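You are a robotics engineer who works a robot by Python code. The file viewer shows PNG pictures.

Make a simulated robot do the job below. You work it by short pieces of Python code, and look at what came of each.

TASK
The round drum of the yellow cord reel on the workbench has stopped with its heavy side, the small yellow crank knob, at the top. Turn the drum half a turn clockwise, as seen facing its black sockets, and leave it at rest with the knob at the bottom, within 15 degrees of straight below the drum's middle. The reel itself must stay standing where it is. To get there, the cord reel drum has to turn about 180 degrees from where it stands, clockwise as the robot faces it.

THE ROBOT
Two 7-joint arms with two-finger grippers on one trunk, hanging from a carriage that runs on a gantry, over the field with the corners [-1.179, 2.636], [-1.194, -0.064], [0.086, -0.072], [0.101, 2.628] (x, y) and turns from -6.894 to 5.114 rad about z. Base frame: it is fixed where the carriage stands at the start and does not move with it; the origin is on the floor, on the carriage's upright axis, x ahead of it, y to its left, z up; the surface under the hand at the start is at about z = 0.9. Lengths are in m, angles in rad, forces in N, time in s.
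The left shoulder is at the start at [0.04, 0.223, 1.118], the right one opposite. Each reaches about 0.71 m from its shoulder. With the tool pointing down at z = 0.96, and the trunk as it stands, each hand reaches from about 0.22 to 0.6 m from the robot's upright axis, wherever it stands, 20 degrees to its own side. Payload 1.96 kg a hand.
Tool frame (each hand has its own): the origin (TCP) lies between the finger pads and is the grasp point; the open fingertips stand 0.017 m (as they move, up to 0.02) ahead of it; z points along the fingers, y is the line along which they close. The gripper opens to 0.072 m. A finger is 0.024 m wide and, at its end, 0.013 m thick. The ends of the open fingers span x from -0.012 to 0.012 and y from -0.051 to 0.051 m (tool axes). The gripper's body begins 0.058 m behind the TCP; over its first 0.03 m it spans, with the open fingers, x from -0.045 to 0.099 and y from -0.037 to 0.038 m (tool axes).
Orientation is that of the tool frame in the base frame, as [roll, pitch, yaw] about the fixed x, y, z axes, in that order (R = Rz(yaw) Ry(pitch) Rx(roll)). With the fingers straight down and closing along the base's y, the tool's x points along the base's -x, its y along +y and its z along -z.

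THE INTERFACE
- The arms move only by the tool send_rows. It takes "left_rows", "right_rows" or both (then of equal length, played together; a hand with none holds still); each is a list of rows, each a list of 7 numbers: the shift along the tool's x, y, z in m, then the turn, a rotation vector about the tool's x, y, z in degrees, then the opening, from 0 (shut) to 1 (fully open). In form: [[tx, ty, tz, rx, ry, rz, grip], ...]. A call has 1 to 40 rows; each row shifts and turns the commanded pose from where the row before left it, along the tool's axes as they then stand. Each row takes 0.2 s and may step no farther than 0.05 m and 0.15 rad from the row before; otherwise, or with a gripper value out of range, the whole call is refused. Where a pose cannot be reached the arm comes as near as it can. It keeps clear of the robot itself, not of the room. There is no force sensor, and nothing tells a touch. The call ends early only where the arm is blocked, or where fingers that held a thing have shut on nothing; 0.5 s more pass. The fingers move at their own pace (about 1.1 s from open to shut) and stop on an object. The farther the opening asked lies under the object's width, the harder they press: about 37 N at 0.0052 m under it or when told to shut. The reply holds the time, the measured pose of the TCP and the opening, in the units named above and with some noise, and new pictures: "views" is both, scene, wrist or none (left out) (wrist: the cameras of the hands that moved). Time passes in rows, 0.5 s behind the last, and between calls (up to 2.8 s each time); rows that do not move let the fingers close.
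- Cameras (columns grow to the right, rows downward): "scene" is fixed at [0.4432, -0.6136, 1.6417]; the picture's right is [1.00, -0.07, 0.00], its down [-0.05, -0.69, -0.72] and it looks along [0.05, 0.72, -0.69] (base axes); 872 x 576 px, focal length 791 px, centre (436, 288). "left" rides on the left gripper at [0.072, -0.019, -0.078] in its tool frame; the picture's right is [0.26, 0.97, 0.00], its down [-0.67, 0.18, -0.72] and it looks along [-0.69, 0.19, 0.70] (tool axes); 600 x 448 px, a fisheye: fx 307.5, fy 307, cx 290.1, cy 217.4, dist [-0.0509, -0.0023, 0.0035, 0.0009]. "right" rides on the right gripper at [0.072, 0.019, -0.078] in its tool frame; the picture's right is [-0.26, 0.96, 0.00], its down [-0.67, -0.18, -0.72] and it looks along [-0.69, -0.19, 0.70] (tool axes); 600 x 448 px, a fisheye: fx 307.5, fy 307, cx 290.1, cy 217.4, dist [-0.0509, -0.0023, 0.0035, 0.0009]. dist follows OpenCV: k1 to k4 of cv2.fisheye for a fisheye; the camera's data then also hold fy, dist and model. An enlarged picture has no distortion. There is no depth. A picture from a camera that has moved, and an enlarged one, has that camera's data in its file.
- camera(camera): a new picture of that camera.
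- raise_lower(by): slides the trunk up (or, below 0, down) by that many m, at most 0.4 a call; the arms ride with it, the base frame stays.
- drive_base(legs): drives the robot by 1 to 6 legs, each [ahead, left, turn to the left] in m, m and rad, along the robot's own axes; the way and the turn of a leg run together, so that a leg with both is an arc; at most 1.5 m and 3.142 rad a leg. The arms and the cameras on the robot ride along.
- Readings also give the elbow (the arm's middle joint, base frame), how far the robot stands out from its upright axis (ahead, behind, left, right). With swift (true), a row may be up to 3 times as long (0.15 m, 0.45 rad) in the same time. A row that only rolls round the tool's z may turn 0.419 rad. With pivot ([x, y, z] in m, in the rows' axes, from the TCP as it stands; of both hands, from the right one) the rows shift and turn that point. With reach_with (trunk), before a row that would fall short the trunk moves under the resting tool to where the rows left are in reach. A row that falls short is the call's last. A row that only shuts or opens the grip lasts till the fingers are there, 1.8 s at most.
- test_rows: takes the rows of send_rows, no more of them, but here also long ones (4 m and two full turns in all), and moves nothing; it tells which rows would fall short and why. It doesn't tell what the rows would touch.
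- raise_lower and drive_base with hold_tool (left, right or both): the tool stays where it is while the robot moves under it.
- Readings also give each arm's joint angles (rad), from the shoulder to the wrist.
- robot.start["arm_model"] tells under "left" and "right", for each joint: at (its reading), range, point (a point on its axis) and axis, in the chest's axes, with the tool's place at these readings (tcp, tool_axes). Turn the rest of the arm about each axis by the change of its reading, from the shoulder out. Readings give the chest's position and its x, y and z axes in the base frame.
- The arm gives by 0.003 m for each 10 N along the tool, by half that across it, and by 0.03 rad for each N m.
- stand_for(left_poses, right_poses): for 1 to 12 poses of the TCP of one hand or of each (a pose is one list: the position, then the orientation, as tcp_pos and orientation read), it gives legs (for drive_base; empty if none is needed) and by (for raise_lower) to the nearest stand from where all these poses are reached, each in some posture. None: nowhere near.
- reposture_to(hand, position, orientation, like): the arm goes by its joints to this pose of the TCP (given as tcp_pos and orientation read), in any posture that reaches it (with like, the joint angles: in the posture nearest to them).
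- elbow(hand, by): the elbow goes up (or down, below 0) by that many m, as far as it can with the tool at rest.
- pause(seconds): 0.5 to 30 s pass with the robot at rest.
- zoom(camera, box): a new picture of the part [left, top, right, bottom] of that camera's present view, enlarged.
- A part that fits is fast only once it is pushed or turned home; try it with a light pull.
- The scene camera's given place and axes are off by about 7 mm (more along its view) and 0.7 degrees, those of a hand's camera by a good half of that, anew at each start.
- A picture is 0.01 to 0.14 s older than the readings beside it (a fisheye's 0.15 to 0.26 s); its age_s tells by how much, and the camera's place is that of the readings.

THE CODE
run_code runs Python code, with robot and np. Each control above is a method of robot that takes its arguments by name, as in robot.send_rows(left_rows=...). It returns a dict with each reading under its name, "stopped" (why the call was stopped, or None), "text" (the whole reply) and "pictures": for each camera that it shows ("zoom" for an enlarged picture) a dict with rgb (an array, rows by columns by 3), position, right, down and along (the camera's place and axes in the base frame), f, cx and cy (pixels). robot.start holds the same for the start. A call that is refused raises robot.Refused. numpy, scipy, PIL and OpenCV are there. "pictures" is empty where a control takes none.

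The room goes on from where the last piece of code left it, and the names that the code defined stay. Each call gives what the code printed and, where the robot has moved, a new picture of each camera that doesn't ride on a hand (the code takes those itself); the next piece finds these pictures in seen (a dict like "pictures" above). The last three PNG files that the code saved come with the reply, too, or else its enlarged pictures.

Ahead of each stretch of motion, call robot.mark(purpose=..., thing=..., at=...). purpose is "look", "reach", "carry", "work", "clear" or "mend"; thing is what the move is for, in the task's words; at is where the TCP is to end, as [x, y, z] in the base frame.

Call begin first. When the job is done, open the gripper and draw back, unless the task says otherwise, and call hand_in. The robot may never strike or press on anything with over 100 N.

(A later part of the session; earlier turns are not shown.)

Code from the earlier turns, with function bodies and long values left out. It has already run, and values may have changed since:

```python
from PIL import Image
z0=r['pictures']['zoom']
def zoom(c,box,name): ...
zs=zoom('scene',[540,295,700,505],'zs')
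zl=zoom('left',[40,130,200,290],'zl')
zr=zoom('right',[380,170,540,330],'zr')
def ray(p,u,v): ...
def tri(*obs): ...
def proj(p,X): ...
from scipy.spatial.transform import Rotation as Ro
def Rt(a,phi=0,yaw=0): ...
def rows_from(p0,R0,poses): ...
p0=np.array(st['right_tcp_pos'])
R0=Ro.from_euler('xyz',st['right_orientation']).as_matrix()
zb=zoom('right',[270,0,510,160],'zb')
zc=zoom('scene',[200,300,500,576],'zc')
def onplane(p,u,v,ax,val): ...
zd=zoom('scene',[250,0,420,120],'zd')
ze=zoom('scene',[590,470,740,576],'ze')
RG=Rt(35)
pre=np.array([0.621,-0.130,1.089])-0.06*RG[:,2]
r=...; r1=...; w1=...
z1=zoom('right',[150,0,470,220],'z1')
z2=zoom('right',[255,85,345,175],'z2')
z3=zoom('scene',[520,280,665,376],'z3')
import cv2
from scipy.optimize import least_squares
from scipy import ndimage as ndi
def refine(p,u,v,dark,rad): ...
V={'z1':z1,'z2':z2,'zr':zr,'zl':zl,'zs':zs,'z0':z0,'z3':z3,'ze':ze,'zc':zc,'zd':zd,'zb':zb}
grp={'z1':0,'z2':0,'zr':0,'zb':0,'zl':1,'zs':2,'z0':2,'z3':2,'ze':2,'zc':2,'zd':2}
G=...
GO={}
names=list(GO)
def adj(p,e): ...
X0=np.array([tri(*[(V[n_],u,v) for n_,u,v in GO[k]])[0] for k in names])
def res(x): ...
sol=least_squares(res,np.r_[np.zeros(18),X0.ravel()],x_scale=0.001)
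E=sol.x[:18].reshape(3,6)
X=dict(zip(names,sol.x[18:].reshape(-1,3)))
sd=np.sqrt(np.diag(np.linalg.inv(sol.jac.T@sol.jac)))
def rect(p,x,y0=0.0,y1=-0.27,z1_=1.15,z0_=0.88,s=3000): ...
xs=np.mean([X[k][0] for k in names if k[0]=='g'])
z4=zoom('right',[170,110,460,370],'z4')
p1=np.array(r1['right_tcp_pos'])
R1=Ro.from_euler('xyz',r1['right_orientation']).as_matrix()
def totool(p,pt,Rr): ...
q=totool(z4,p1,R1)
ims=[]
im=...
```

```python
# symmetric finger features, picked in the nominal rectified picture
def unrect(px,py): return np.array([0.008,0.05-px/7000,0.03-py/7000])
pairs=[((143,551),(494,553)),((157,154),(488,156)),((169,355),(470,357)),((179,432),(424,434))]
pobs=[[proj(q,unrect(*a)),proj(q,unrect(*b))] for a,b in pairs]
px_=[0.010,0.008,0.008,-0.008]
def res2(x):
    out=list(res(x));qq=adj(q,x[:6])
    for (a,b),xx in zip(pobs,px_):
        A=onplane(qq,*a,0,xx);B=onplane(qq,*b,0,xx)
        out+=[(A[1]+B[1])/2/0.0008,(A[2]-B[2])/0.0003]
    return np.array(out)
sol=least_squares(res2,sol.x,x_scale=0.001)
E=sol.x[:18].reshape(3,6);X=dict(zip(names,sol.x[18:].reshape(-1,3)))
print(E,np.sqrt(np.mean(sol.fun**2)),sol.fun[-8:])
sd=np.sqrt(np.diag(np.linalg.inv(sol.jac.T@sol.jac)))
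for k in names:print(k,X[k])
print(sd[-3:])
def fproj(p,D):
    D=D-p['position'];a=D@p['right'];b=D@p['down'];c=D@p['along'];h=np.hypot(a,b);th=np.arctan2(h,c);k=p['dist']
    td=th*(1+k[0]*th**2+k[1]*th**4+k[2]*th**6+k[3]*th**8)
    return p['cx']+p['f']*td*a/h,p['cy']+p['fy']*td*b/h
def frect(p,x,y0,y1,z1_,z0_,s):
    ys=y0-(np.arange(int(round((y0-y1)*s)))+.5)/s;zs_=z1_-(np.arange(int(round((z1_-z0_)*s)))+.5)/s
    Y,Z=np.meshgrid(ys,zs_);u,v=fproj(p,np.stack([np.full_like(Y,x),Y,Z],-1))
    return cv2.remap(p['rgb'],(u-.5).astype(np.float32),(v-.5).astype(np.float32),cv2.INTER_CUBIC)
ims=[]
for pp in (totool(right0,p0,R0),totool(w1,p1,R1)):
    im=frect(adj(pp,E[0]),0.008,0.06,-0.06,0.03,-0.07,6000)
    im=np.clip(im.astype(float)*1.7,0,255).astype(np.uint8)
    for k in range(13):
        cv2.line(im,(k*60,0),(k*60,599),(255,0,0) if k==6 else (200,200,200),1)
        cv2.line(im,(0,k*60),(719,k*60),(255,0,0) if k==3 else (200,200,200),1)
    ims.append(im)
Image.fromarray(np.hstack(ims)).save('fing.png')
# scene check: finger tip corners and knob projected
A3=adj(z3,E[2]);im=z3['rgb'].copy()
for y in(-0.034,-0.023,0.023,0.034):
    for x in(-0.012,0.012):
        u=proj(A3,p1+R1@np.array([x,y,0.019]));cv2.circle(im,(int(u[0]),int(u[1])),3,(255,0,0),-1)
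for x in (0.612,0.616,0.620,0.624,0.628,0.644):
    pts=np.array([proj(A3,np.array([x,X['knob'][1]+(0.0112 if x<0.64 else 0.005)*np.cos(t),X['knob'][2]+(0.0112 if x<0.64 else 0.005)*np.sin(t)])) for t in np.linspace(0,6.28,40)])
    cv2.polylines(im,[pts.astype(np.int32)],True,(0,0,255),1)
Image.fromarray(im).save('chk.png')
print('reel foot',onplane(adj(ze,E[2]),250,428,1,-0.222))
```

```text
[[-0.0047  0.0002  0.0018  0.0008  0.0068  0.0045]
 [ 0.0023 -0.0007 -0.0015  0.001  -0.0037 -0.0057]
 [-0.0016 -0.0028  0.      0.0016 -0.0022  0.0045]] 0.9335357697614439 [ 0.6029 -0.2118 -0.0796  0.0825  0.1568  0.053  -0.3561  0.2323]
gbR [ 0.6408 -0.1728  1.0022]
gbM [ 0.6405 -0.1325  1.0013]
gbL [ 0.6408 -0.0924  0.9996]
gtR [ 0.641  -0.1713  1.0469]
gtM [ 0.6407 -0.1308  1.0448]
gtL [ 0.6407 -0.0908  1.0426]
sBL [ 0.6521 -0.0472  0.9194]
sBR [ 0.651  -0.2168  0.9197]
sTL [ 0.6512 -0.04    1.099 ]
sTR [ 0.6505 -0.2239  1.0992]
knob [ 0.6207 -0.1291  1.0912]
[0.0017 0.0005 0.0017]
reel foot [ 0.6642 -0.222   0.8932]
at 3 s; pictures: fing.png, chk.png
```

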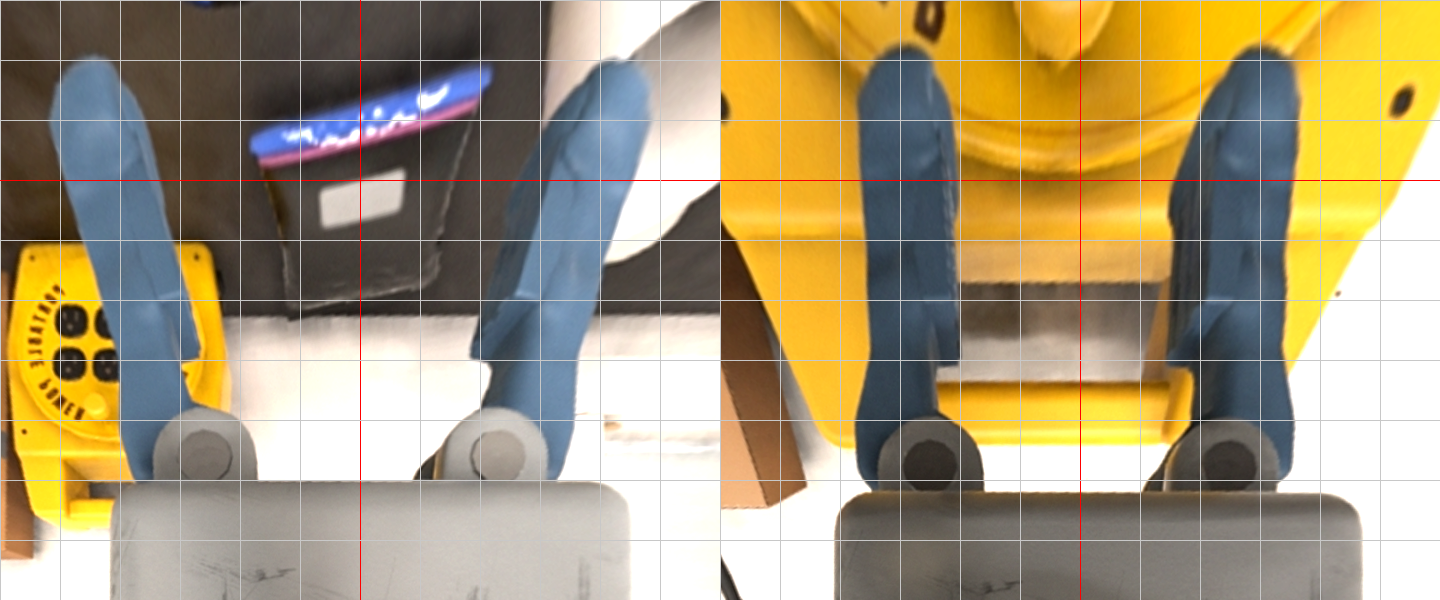

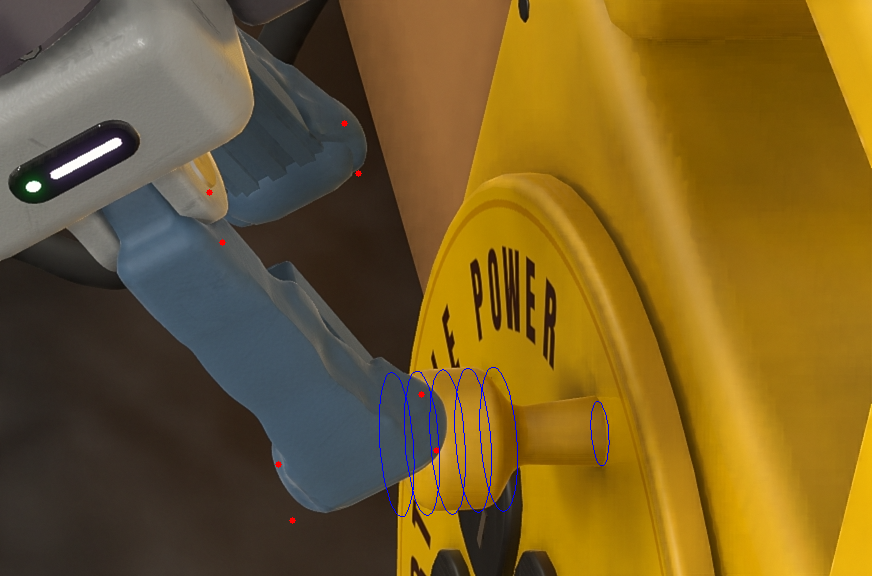

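```python
def fitring(p,x=0.644,c0=(-0.132,1.016),r0=0.091,angs=np.arange(0,360,4),fish=False):
    g=p['rgb'].astype(float)[...,1];pts=[]
    for t in np.radians(angs):
        rs=r0+np.linspace(-0.0025,0.0025,51)
        W=np.array([[x,c0[0]-r_*np.sin(t),c0[1]+r_*np.cos(t)] for r_ in rs])
        uv=np.array([proj(p,w_) for w_ in W]);val=ndi.map_coordinates(g,[uv[:,1]-.5,uv[:,0]-.5],order=1)
        val=val-np.linspace(val[0],val[-1],51);i=val.argmin()
        if 5<i<45:pts.append(W[i,1:])
    pts=np.array(pts)
    s_=least_squares(lambda c:np.hypot(*(pts-c[:2]).T)-c[2],[*c0,r0],loss='soft_l1',f_scale=0.0003)
    return s_.x,np.median(abs(s_.fun)),len(pts)
ring,err,npts=fitring(adj(z1,E[0]));print(ring,err,npts)
K=X['knob'];C=np.array([K[0],ring[0],ring[1]]);rr=np.linalg.norm(K-C);th0=np.arctan2(-(K-C)[1],(K-C)[2]);print(C,rr,np.degrees(th0))
g0=K+np.array([-0.003,0,0.004])
poses=[(p1+(g0-p1)*k,RG,g) for k,g in [(0.25,0.58),(0.6,0.53),(0.88,0.49),(1,0.45)]]+[(g0,RG,0.0215/0.072)]
robot.mark(purpose='reach',thing='crank knob of the cord reel',at=g0.tolist())
r2=robot.send_rows(right_rows=rows_from(p1,RG,poses),views='wrist');print(r2['text'],g0)
def pose(r):return np.array(r['right_tcp_pos']),Ro.from_euler('xyz',r['right_orientation']).as_matrix()
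def look(r,tag):
    pt,Rr=pose(r)
    w=robot.camera(camera='right')['pictures']['right']
    z=robot.zoom(camera='right',box=[180,90,440,350])['pictures']['zoom']
    im=rect(adj(totool(z,pt,Rr),E[0]),0.0,0.05,-0.05,0.04,-0.06,s=6000)
    im=np.clip(im.astype(float)*1.3,0,255).astype(np.uint8)
    cv2.line(im,(300,0),(300,599),(255,0,0),1);cv2.line(im,(0,240),(599,240),(255,0,0),1)
    f=frect(adj(w,E[0]),0.644,0.018,-0.282,1.166,0.866,2000)
    Image.fromarray(np.hstack([cv2.resize(im,(600,600)),f])).save(tag+'_hand.png')
    return w,z
w2,_=look(r2,'g')
z5=zoom('scene',[520,280,720,480],'z5')
```

```text
[-0.1323  1.0155  0.0911] 0.0002555777112317609 89
[ 0.6207 -0.1323  1.0155] 0.0758359554277593 -2.411444809966006
t: 4.6
left_tcp_pos: [0.3864, 0.0755, 1.284]
left_orientation: [-3.141, -0.001, -3.141]
left_width: 0.0719
left_joint angles: [2.794, -0.201, 0.332, 0.869, 0.215, -1.885, 0.175]
left_elbow: [0.1527, 0.1617, 1.3474]
right_tcp_pos: [0.6183, -0.1306, 1.0963]
right_orientation: [-3.138, 0.612, -3.139]
right_width: 0.0214
right_joint angles: [2.215, -0.316, -0.489, 0.796, -0.665, -0.691, 0.761]
right_elbow: [0.2578, -0.1514, 1.2463]
right joints allow a turn about the tool's z of: [3.84, -4.189]
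trunk travel left (down, up): [-0.521, 0.319]
robot x, y, heading: [0.0007, 0.0022, 0.002]
stands out: [0.639, 0.094, 0.283, 0.287]
chest position: [0.0005, 0.0005, 1.1174]
chest axes: [[1.0, 0.0, 0.0], [0.0, 1.0, 0.0], [0.0, 0.0, 1.0]] [ 0.6177 -0.1291  1.0952]
z5 {'position': array([ 0.4432, -0.6136,  1.6417]), 'right': array([ 0.9978, -0.0666,  0.    ]), 'down': array([-0.0459, -0.6873, -0.7249]), 'along': array([ 0.0483,  0.7233, -0.6888]), 'f': 2278.9, 'cx': -93.9, 'cy': 23.0, 'age_s': 0.023} (576, 872, 3)
at 5 s; pictures: scene, g_hand.png, z5.png
```

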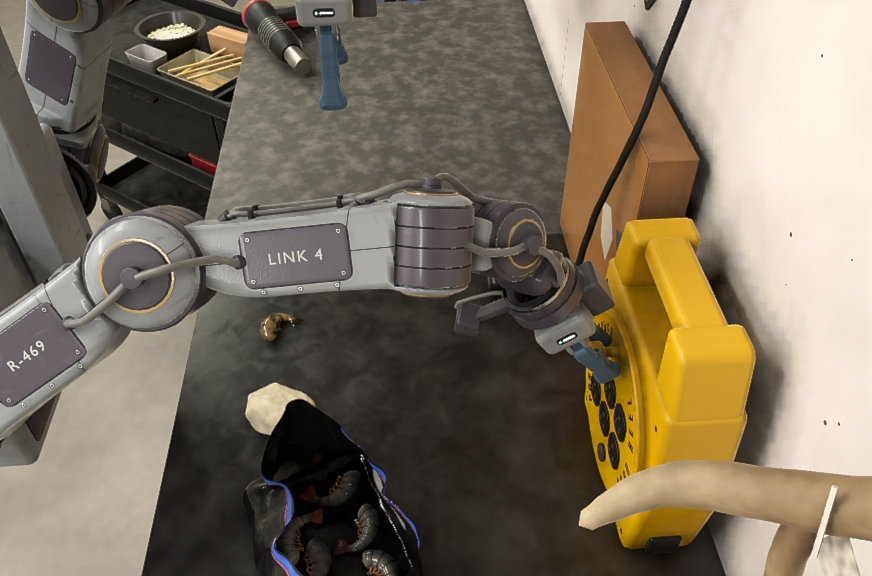

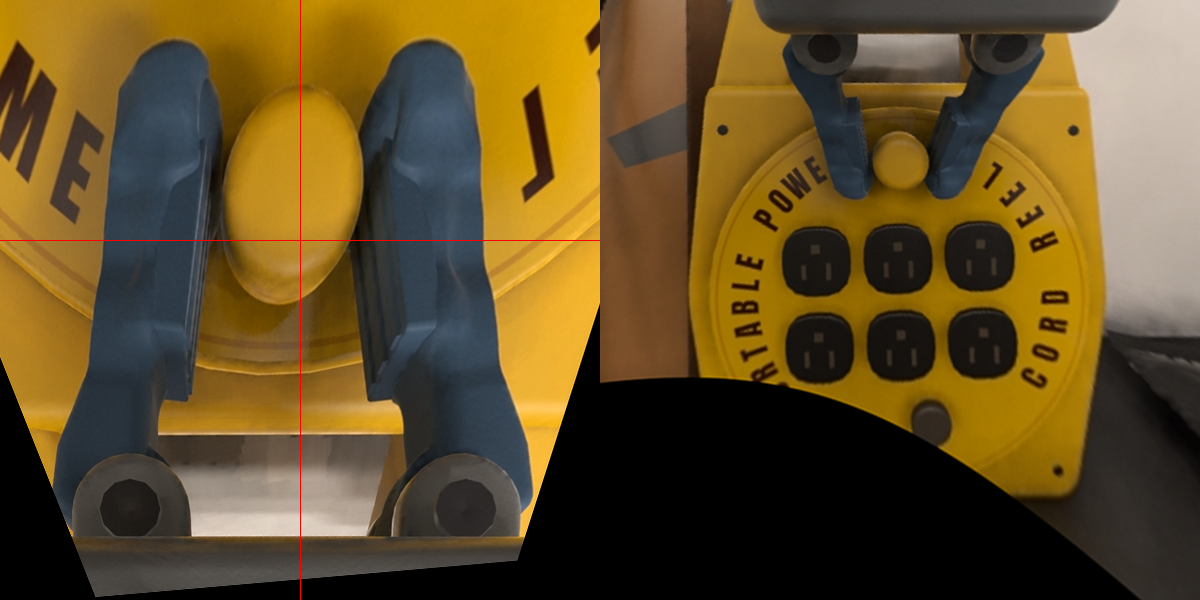

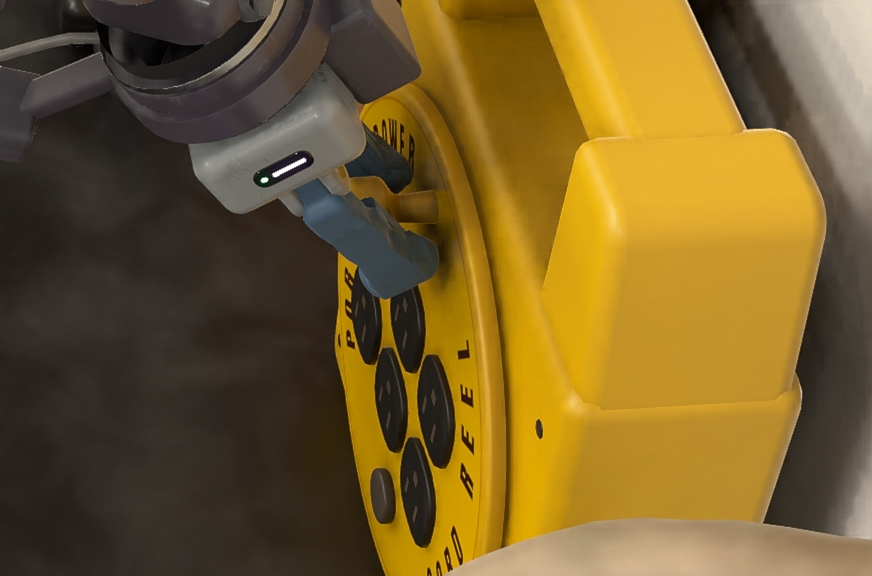

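```python
z6=zoom('right',[120,0,500,300],'z6')
cmd=g0+(pre-p1)
for x in(0.642,0.644,0.646):
    print(x,fitring(adj(z1,E[0]),x=x,c0=(-0.1323,1.0155-(x-0.644)),r0=0.091+(x-0.644)*.55),fitring(adj(z6,E[0]),x=x,c0=(-0.131,1.016-(x-0.644)*.8),r0=0.091+(x-0.644)*.7,angs=np.r_[30:140:3,245:330:3]))
p2,R2=pose(r2)
print(totool(z6,p2,R2)['position'],cmd)
for k in ('sTL','sTR','gtM','gtL','gtR','gbM'):
    u=proj(adj(z6,E[0]),X[k]);uu=refine(z6,*u,k[0]=='s',7);print(k,u,uu,onplane(adj(z6,E[0]),*uu,0,X[k][0])-X[k])
```

```text
z6 {'position': array([ 0.5137, -0.1095,  1.1204]), 'right': array([0.2141, 0.9655, 0.1478]), 'down': array([ 0.1411, -0.1804,  0.9734]), 'along': array([ 0.9665, -0.1876, -0.175 ]), 'f': 297.4, 'cx': 250.3, 'cy': 429.8, 'age_s': 0.178} (600, 600, 3)
0.642 (array([-0.1321,  1.0172,  0.09  ]), np.float64(0.00025254248808126434), 89) (array([-0.1315,  1.0177,  0.0902]), np.float64(0.00010484212986343333), 66)
0.644 (array([-0.1323,  1.0155,  0.0911]), np.float64(0.0002686248560499413), 88) (array([-0.1318,  1.0161,  0.0916]), np.float64(0.00011579833924582617), 66)
0.646 (array([-0.1326,  1.0137,  0.0923]), np.float64(0.0002741970121631146), 88) (array([-0.132 ,  1.0145,  0.093 ]), np.float64(0.00013075280766541852), 65)
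[ 0.0717  0.0211 -0.0799] [ 0.6189 -0.1301  1.0965]
sTL [486.1327 394.5722] (np.float64(488.1804918694483), np.float64(396.1175707355192)) [0.     0.0006 0.0008]
sTR [ 95.6816 467.3939] (np.float64(95.88439905104894), np.float64(468.69730342308833)) [0.     0.0001 0.0007]
gtM [247.9513 318.1235] (np.float64(248.82186017512987), np.float64(317.5852987404346)) [ 0.      0.0004 -0.0002]
gtL [334.6787 290.6217] (np.float64(336.38234844426313), np.float64(291.83788757545614)) [0.     0.0006 0.0008]
gtR [168.9516 343.2902] (np.float64(169.45922114291434), np.float64(341.01473891167666)) [ 0.      0.0004 -0.0011]
gbM [231.1968 238.2869] (np.float64(232.3511621594076), np.float64(238.9575561369837)) [0.     0.0005 0.0005]
at 5 s; pictures: z6.png
```

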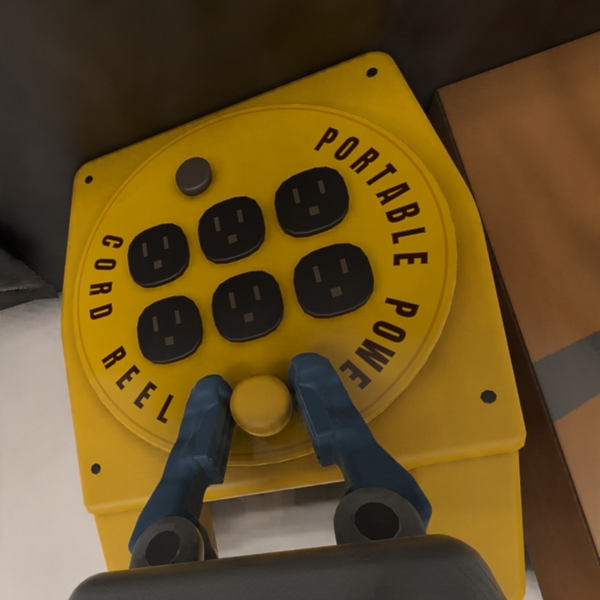

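```python
rr=0.0755
circ=lambda t:rr*np.array([0,-np.sin(t),np.cos(t)])
Ct=cmd-circ(th0)
angs=[2,10,21,33,45,56,65,70]
poses=[(Ct+circ(np.radians(a)),RG,0.0215/0.072) for a in angs]
robot.mark(purpose='work',thing='cord reel drum, by its crank knob',at=poses[-1][0].tolist())
r3=robot.send_rows(right_rows=rows_from(cmd,RG,poses),views='wrist');print(r3['text'],r3['stopped'])
cmd=poses[-1][0];print(cmd)
w3,_=look(r3,'a')
z7=zoom('scene',[520,280,720,480],'z7')
print(refine(z5,539,428,True,12),refine(z7,539,428,True,12))
```

```text
t: 6.8
left_tcp_pos: [0.3864, 0.0756, 1.2841]
left_orientation: [-3.141, -0.001, -3.141]
left_width: 0.0719
left_joint angles: [2.794, -0.201, 0.332, 0.869, 0.215, -1.885, 0.175]
left_elbow: [0.1527, 0.1617, 1.3474]
right_tcp_pos: [0.619, -0.203, 1.0461]
right_orientation: [-3.138, 0.612, -3.139]
right_width: 0.0214
right_joint angles: [2.171, -0.257, -0.595, 0.99, -0.67, -0.464, 0.606]
right_elbow: [0.2658, -0.1725, 1.2416]
right joints allow a turn about the tool's z of: [4.712, -4.538]
trunk travel left (down, up): [-0.521, 0.319]
robot x, y, heading: [0.0007, 0.0022, 0.002]
stands out: [0.641, 0.094, 0.283, 0.285]
chest position: [0.0006, 0.0006, 1.1174]
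chest axes: [[1.0, 0.0, 0.0], [0.0, 1.0, 0.0001], [0.0, -0.0001, 1.0]] None
[ 0.6189 -0.2042  1.0469]
z7 {'position': array([ 0.4432, -0.6136,  1.6417]), 'right': array([ 0.9978, -0.0666,  0.    ]), 'down': array([-0.0459, -0.6873, -0.7249]), 'along': array([ 0.0483,  0.7233, -0.6888]), 'f': 2278.9, 'cx': -93.9, 'cy': 23.0, 'age_s': 0.019} (576, 872, 3)
(np.float64(539.380654319836), np.float64(429.2071066047336)) (np.float64(539.4512608813756), np.float64(429.291176271214))
at 7 s; pictures: scene, a_hand.png, z7.png
```

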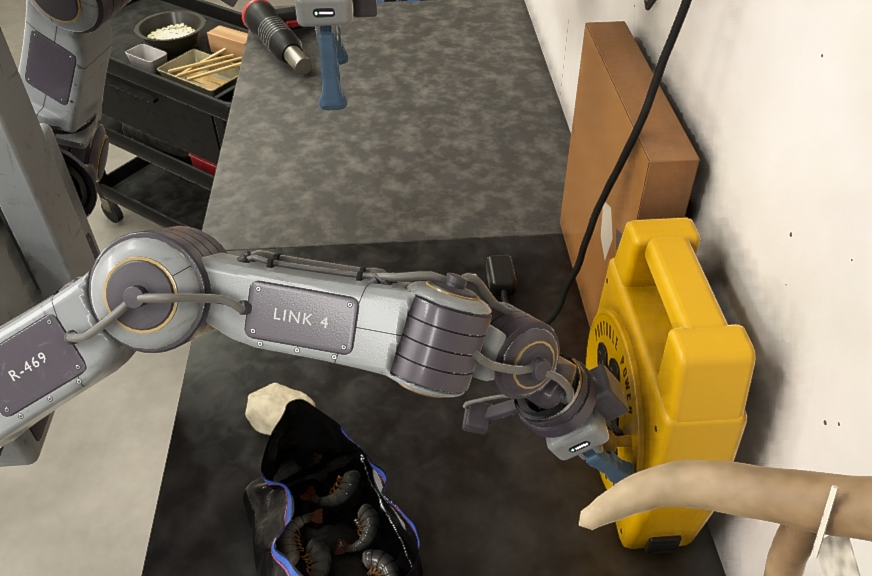

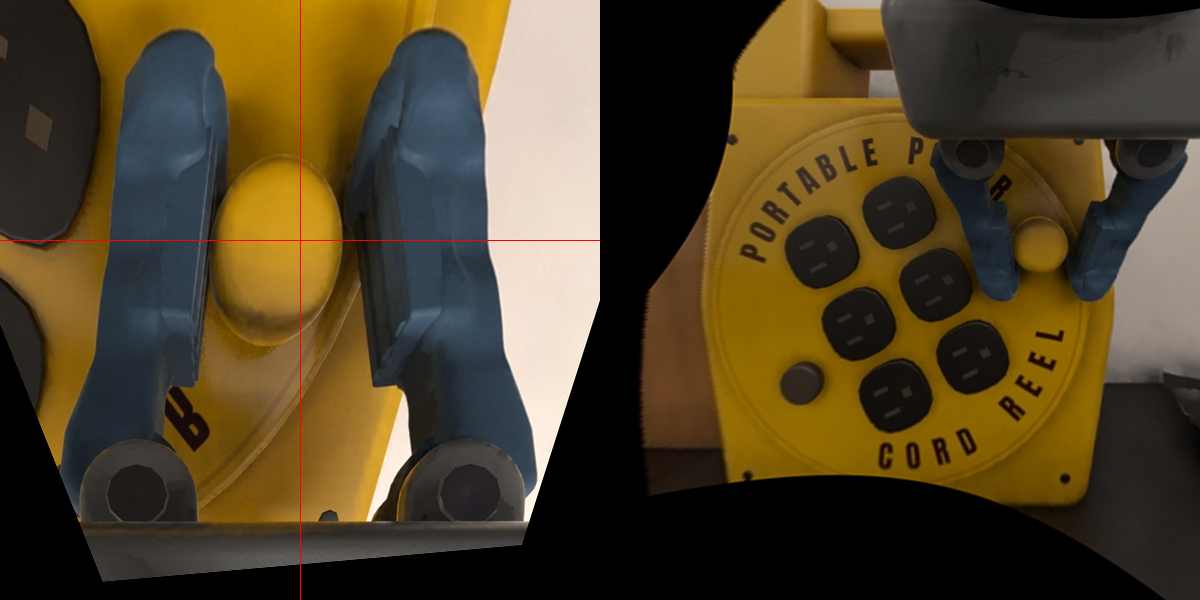

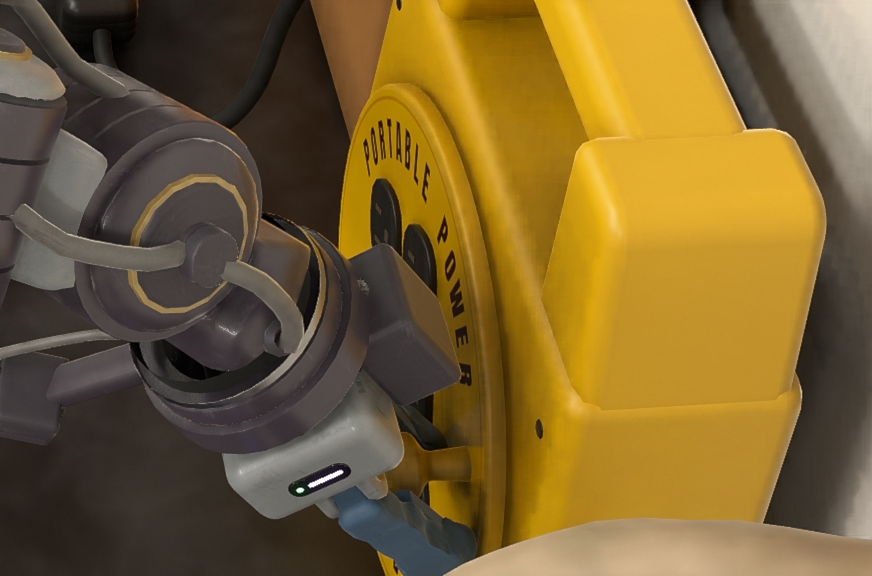

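```python
GW=0.0155/0.072
robot.mark(purpose='work',thing='cord reel drum, by its crank knob',at=cmd.tolist())
r4=robot.send_rows(right_rows=[[0,0,0,0,0,0,GW]],views='wrist');print(r4['right_tcp_pos'],r4['right_orientation'],r4['right_width'],r4['stopped'])
w4,_=look(r4,'b')
def drum(w,show=False):
    f=frect(adj(w,E[0]),0.642,0.018,-0.282,1.166,0.866,2000).astype(float)
    m=(f.max(2)<75)&(f.max(2)>8)&(f[...,2]<f[...,0]+6)
    m=ndi.binary_opening(ndi.binary_fill_holes(m),iterations=3);lab,n_=ndi.label(m);pts=[]
    for i in range(1,n_+1):
        a=(lab==i).sum();cy,cx=ndi.center_of_mass(lab==i)
        if 3300<a<4600 and np.hypot(cx-300,cy-300)<130:pts.append([cx,cy])
    pts=np.array(pts);print(len(pts),'sockets',pts.round(1).tolist())
    if len(pts)==6:
        c=pts.mean(0);u=np.linalg.svd(pts-c)[2][0]
        print('row angle',np.degrees(np.arctan2(u[1],u[0]))%180,'centre',0.018-c[0]/2000,1.166-c[1]/2000)
drum(w4)
z8=zoom('right',[240,120,380,260],'z8')
```

```text
[0.6186, -0.2011, 1.0444] [-3.138, 0.612, -3.139] 0.0161 None
6 sockets [[304.6, 210.8], [228.1, 248.3], [342.8, 280.6], [263.4, 319.4], [374.6, 353.2], [298.4, 390.1]]
row angle 63.51069922860894 centre -0.13299524314940475 1.0158010284787213
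z8 {'position': array([ 0.5167, -0.1823,  1.0675]), 'right': array([0.2148, 0.9655, 0.1476]), 'down': array([ 0.1398, -0.1801,  0.9737]), 'along': array([ 0.9666, -0.1885, -0.1737]), 'f': 1232.1, 'cx': 211.2, 'cy': 421.4, 'age_s': 0.172} (600, 600, 3)
at 8 s; pictures: scene, b_hand.png, z8.png
```

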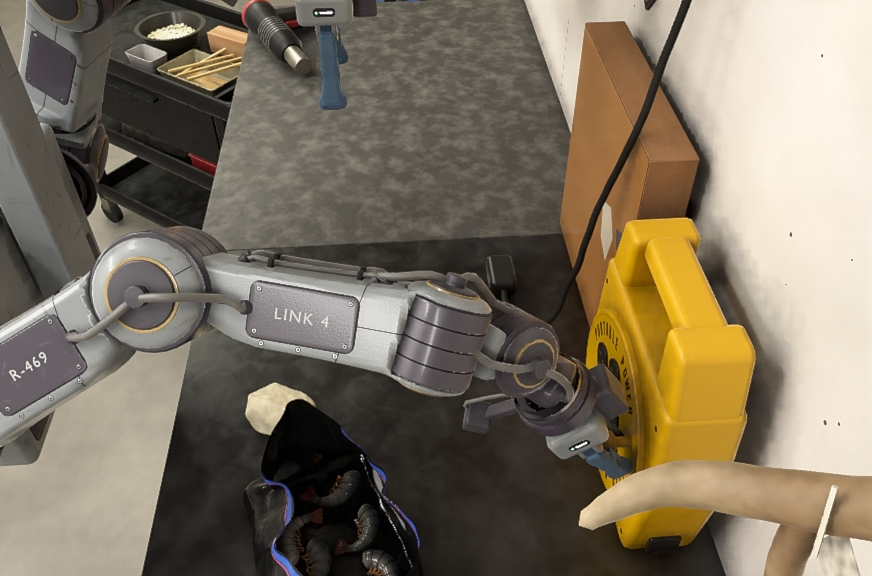

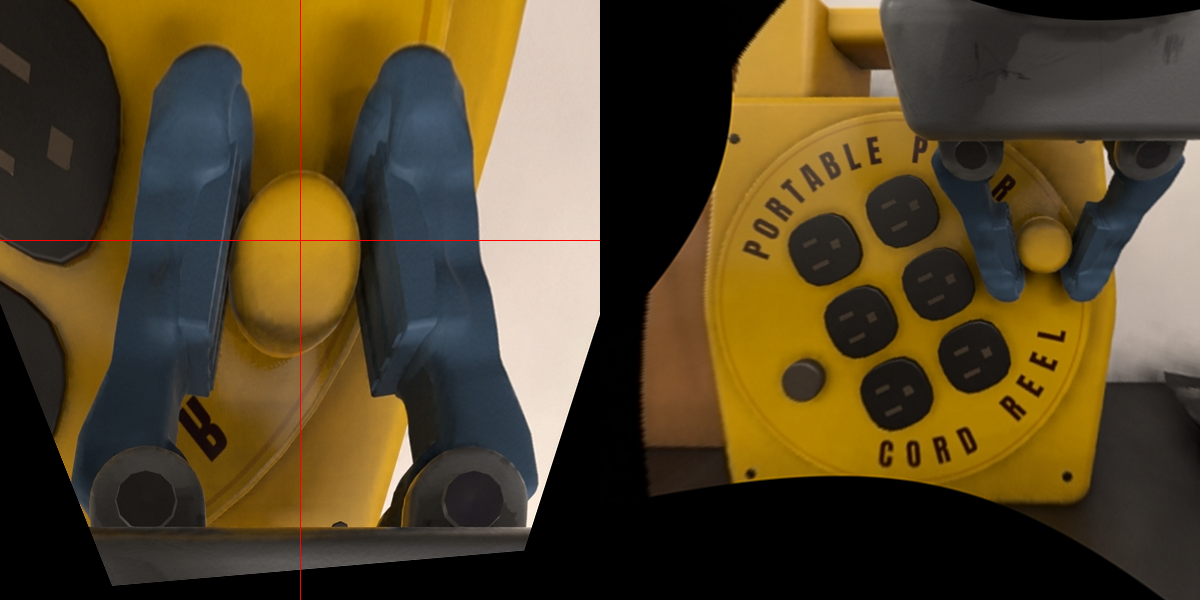

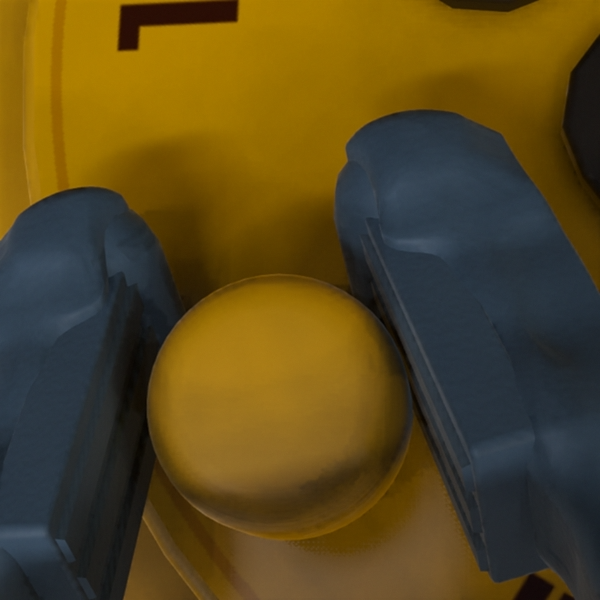

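```python
Cm=np.array([0.6192,-0.1335,1.016])
angs=[69,79,91,102,111,115]
poses=[]
for a in angs:
    s_=0.005-0.0105*np.radians(a-63.5)
    poses.append((Cm+circ(np.radians(a))+np.array([0,-0.0018,-s_]),RG,GW))
robot.mark(purpose='work',thing='cord reel drum, by its crank knob',at=poses[-1][0].tolist())
r5=robot.send_rows(right_rows=rows_from(cmd,RG,poses),views='wrist');print(r5['right_tcp_pos'],r5['right_orientation'],r5['right_width'],r5['stopped'])
cmd=poses[-1][0];print(cmd)
w5,_=look(r5,'c');drum(w5)
z7=zoom('scene',[520,280,720,480],'z7')
print(refine(z5,539,428,True,12),refine(z7,539,428,True,12))
```

```text
[0.6197, -0.2043, 0.9888] [-3.138, 0.612, -3.141] 0.0156 None
[ 0.6192 -0.2037  0.9885]
3 sockets [[260.3, 286.5], [234.6, 361.0], [314.7, 389.1]]
z7 {'position': array([ 0.4432, -0.6136,  1.6417]), 'right': array([ 0.9978, -0.0666,  0.    ]), 'down': array([-0.0459, -0.6873, -0.7249]), 'along': array([ 0.0483,  0.7233, -0.6888]), 'f': 2278.9, 'cx': -93.9, 'cy': 23.0, 'age_s': 0.031} (576, 872, 3)
(np.float64(539.380654319836), np.float64(429.2071066047336)) (np.float64(539.3692485115304), np.float64(429.3113612593538))
at 10 s; pictures: scene, c_hand.png, z7.png
```

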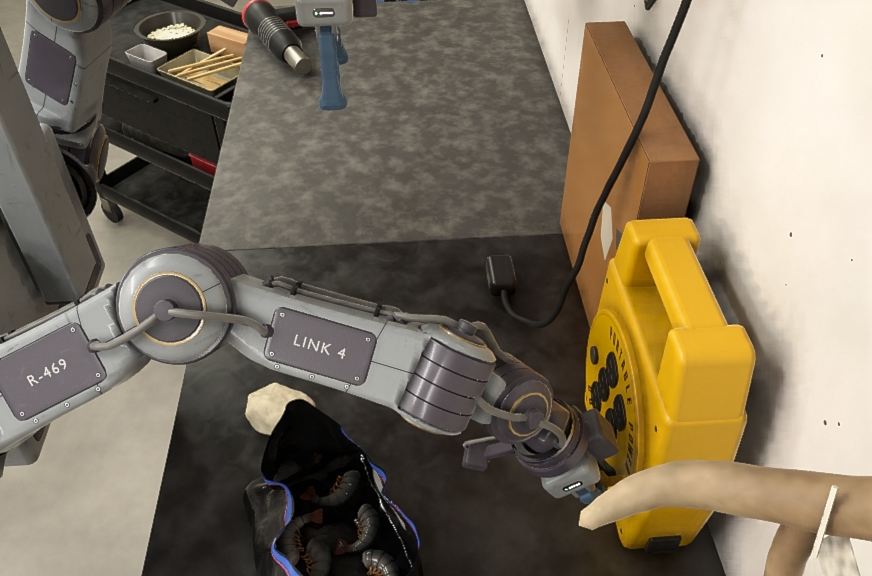

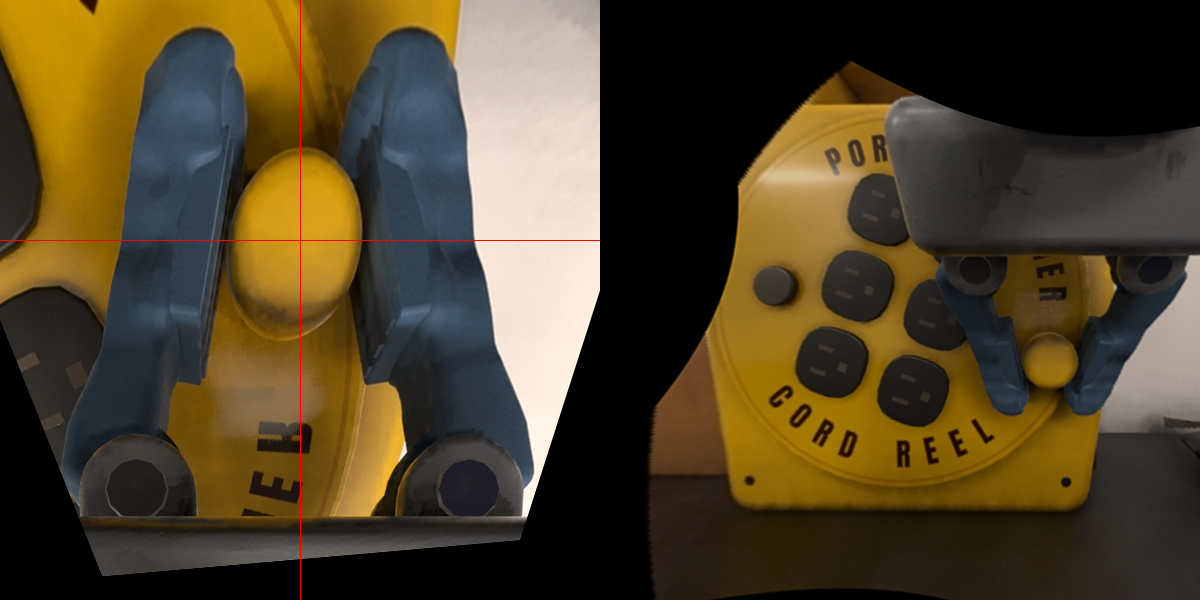

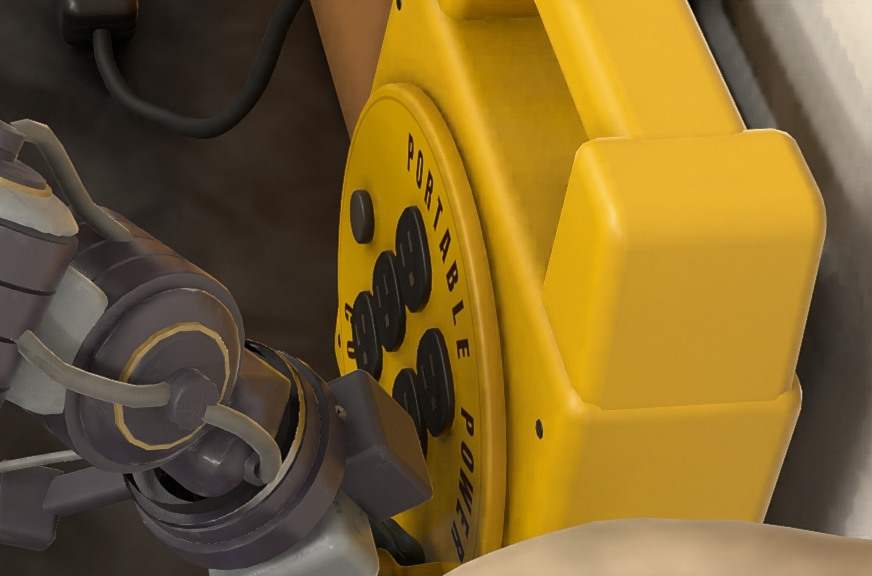

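```python
angs=[114,124,136,148,160,170,177,180.5]
poses=[]
for a in angs:
    s_=np.interp(a,[109,146,160,180],[0.003,0.0095,0.0095,0.007])
    poses.append((Cm+circ(np.radians(a))+np.array([0.0005,0.0005,-s_]),RG,GW))
rows=rows_from(cmd,RG,poses)
t=robot.test_rows(right_rows=rows);print(t['text'])
assert 'every row' in t['text']
robot.mark(purpose='work',thing='cord reel drum, by its crank knob',at=poses[-1][0].tolist())
r6=robot.send_rows(right_rows=rows,views='wrist');print(r6['right_tcp_pos'],r6['right_orientation'],r6['right_width'],r6['stopped'])
cmd=poses[-1][0];print(cmd)
w6,_=look(r6,'d');Image.fromarray(w6['rgb']).save('w6.png')
z7=zoom('scene',[520,280,720,480],'z7')
print(refine(z5,539,428,True,12),refine(z7,539,428,True,12))
```

```text
every row is in reach
[0.6197, -0.1324, 0.9334] [-3.14, 0.612, -3.141] 0.0162 None
[ 0.6197 -0.1323  0.9335]
z7 {'position': array([ 0.4432, -0.6136,  1.6417]), 'right': array([ 0.9978, -0.0666,  0.    ]), 'down': array([-0.0459, -0.6873, -0.7249]), 'along': array([ 0.0483,  0.7233, -0.6888]), 'f': 2278.9, 'cx': -93.9, 'cy': 23.0, 'age_s': 0.044} (576, 872, 3)
(np.float64(539.380654319836), np.float64(429.2071066047336)) (np.float64(539.8862687798945), np.float64(428.8808982126345))
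at 12 s; pictures: scene, d_hand.png, w6.png, z7.png
```

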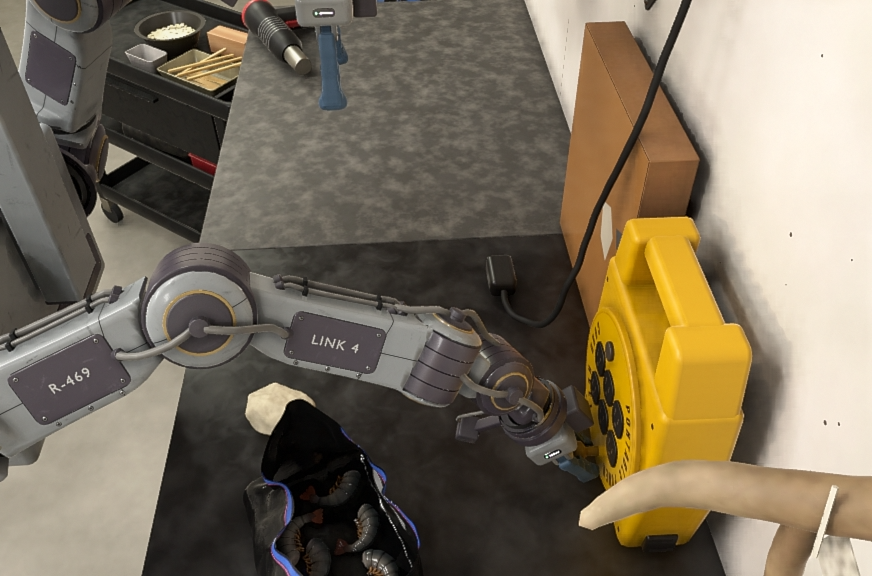

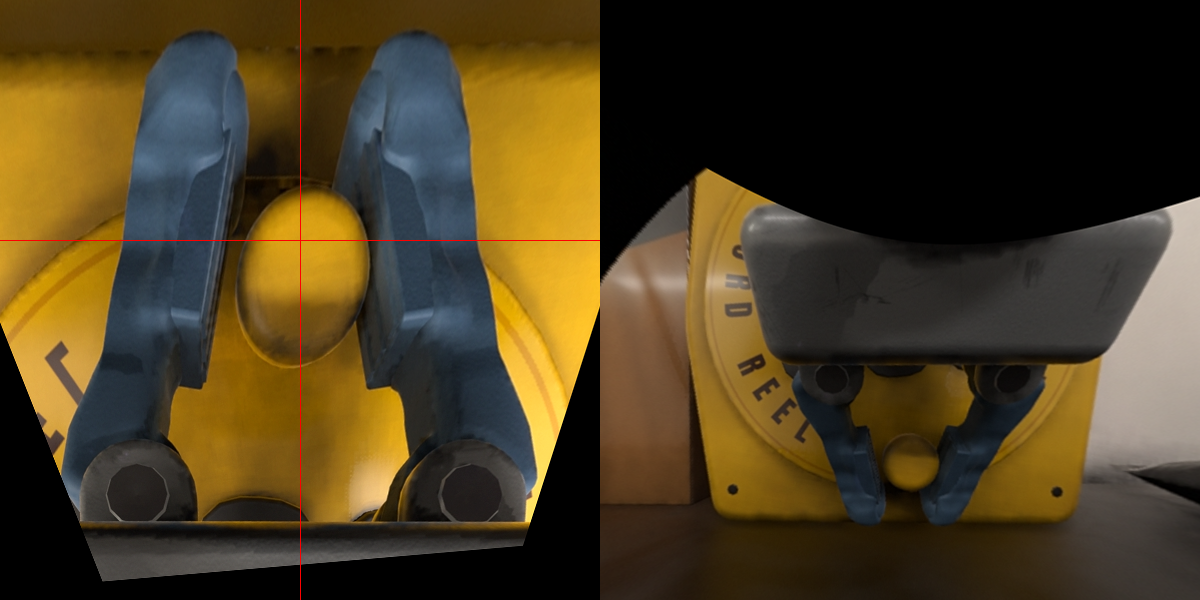

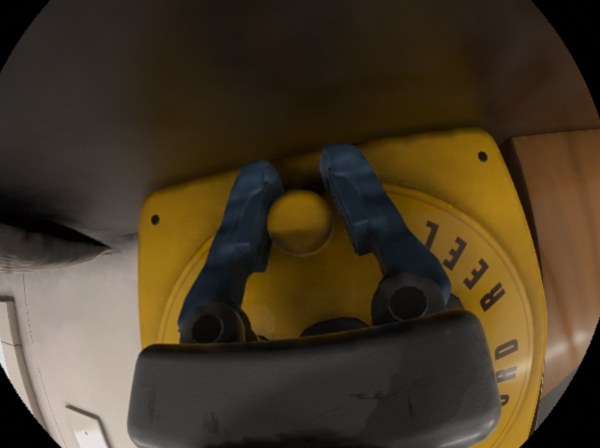

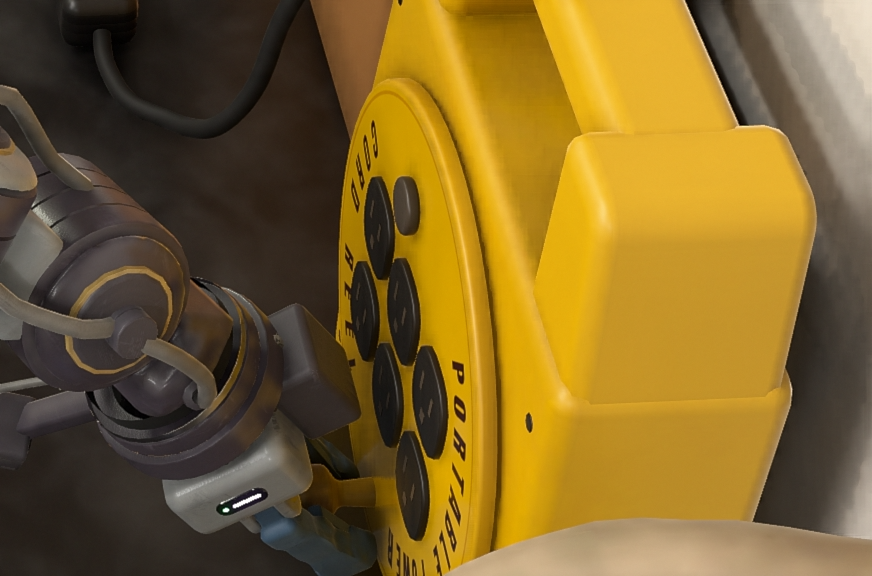

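```python
end=np.array([0.53,-0.1323,1.065])
poses=[(cmd,RG,0.45)]+[(cmd+(end-cmd)*k,RG,g) for k,g in [(0.08,0.52),(0.25,0.64),(0.48,0.78),(0.72,0.9),(0.9,1.0),(1,1.0)]]
robot.mark(purpose='clear',thing='crank knob of the cord reel',at=end.tolist())
r7=robot.send_rows(right_rows=rows_from(cmd,RG,poses),views='wrist');print(r7['right_tcp_pos'],r7['right_width'],r7['stopped'])
cmd=end
w7,_=look(r7,'e');drum(w7)
z9=zoom('scene',[540,200,800,570],'z9')
w8=robot.camera(camera='right')['pictures']['right'];drum(w8)
Image.fromarray(frect(adj(w8,E[0]),0.642,0.018,-0.282,1.166,0.866,2500)).save('end.png')
```

```text
[0.5312, -0.1317, 1.0636] 0.072 None
5 sockets [[370.4, 247.4], [289.4, 253.0], [376.6, 334.1], [295.7, 338.7], [216.0, 343.6]]
z9 {'position': array([ 0.4432, -0.6136,  1.6417]), 'right': array([ 0.9978, -0.0666,  0.    ]), 'down': array([-0.0459, -0.6873, -0.7249]), 'along': array([ 0.0483,  0.7233, -0.6888]), 'f': 1231.8, 'cx': 193.3, 'cy': 137.0, 'age_s': 0.04} (576, 872, 3)
5 sockets [[370.5, 247.5], [289.4, 253.0], [376.7, 334.1], [295.7, 338.8], [215.9, 343.5]]
at 14 s; pictures: scene, e_hand.png, z9.png, end.png
```

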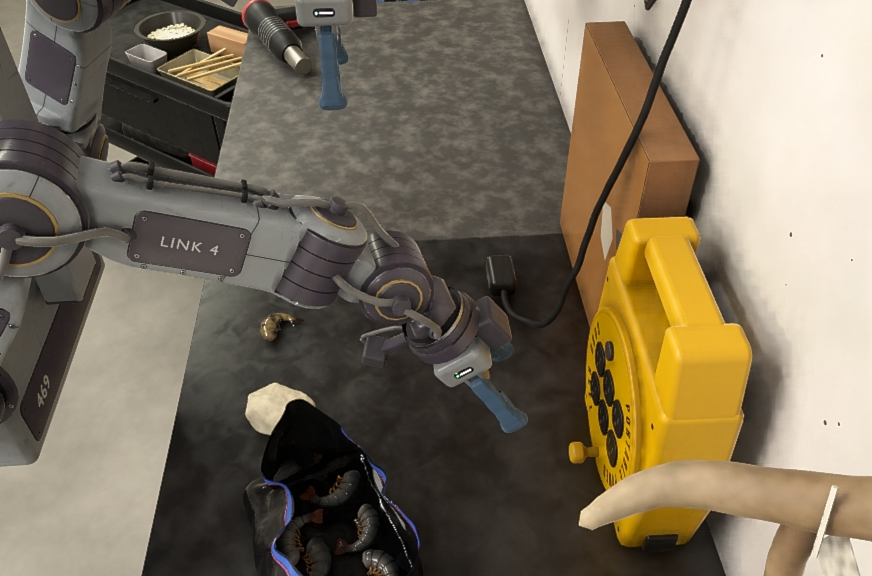

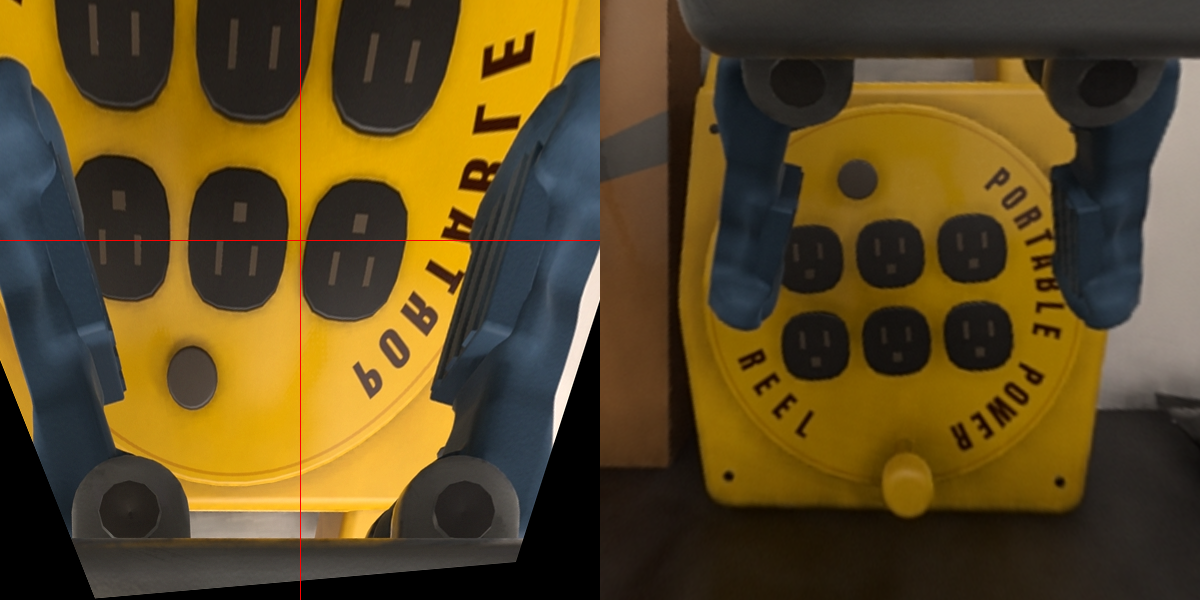

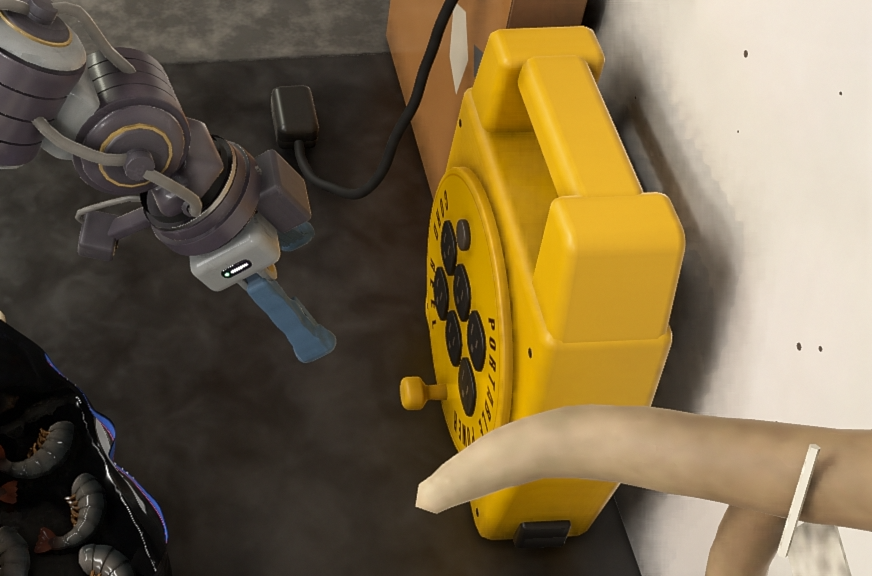

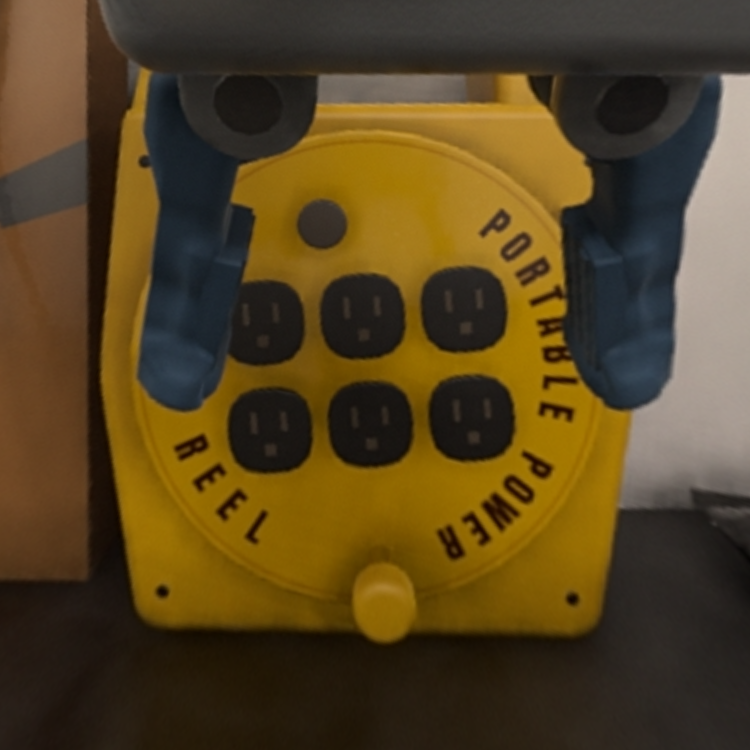

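Request:
hand_in()

```text
Handed in.
```

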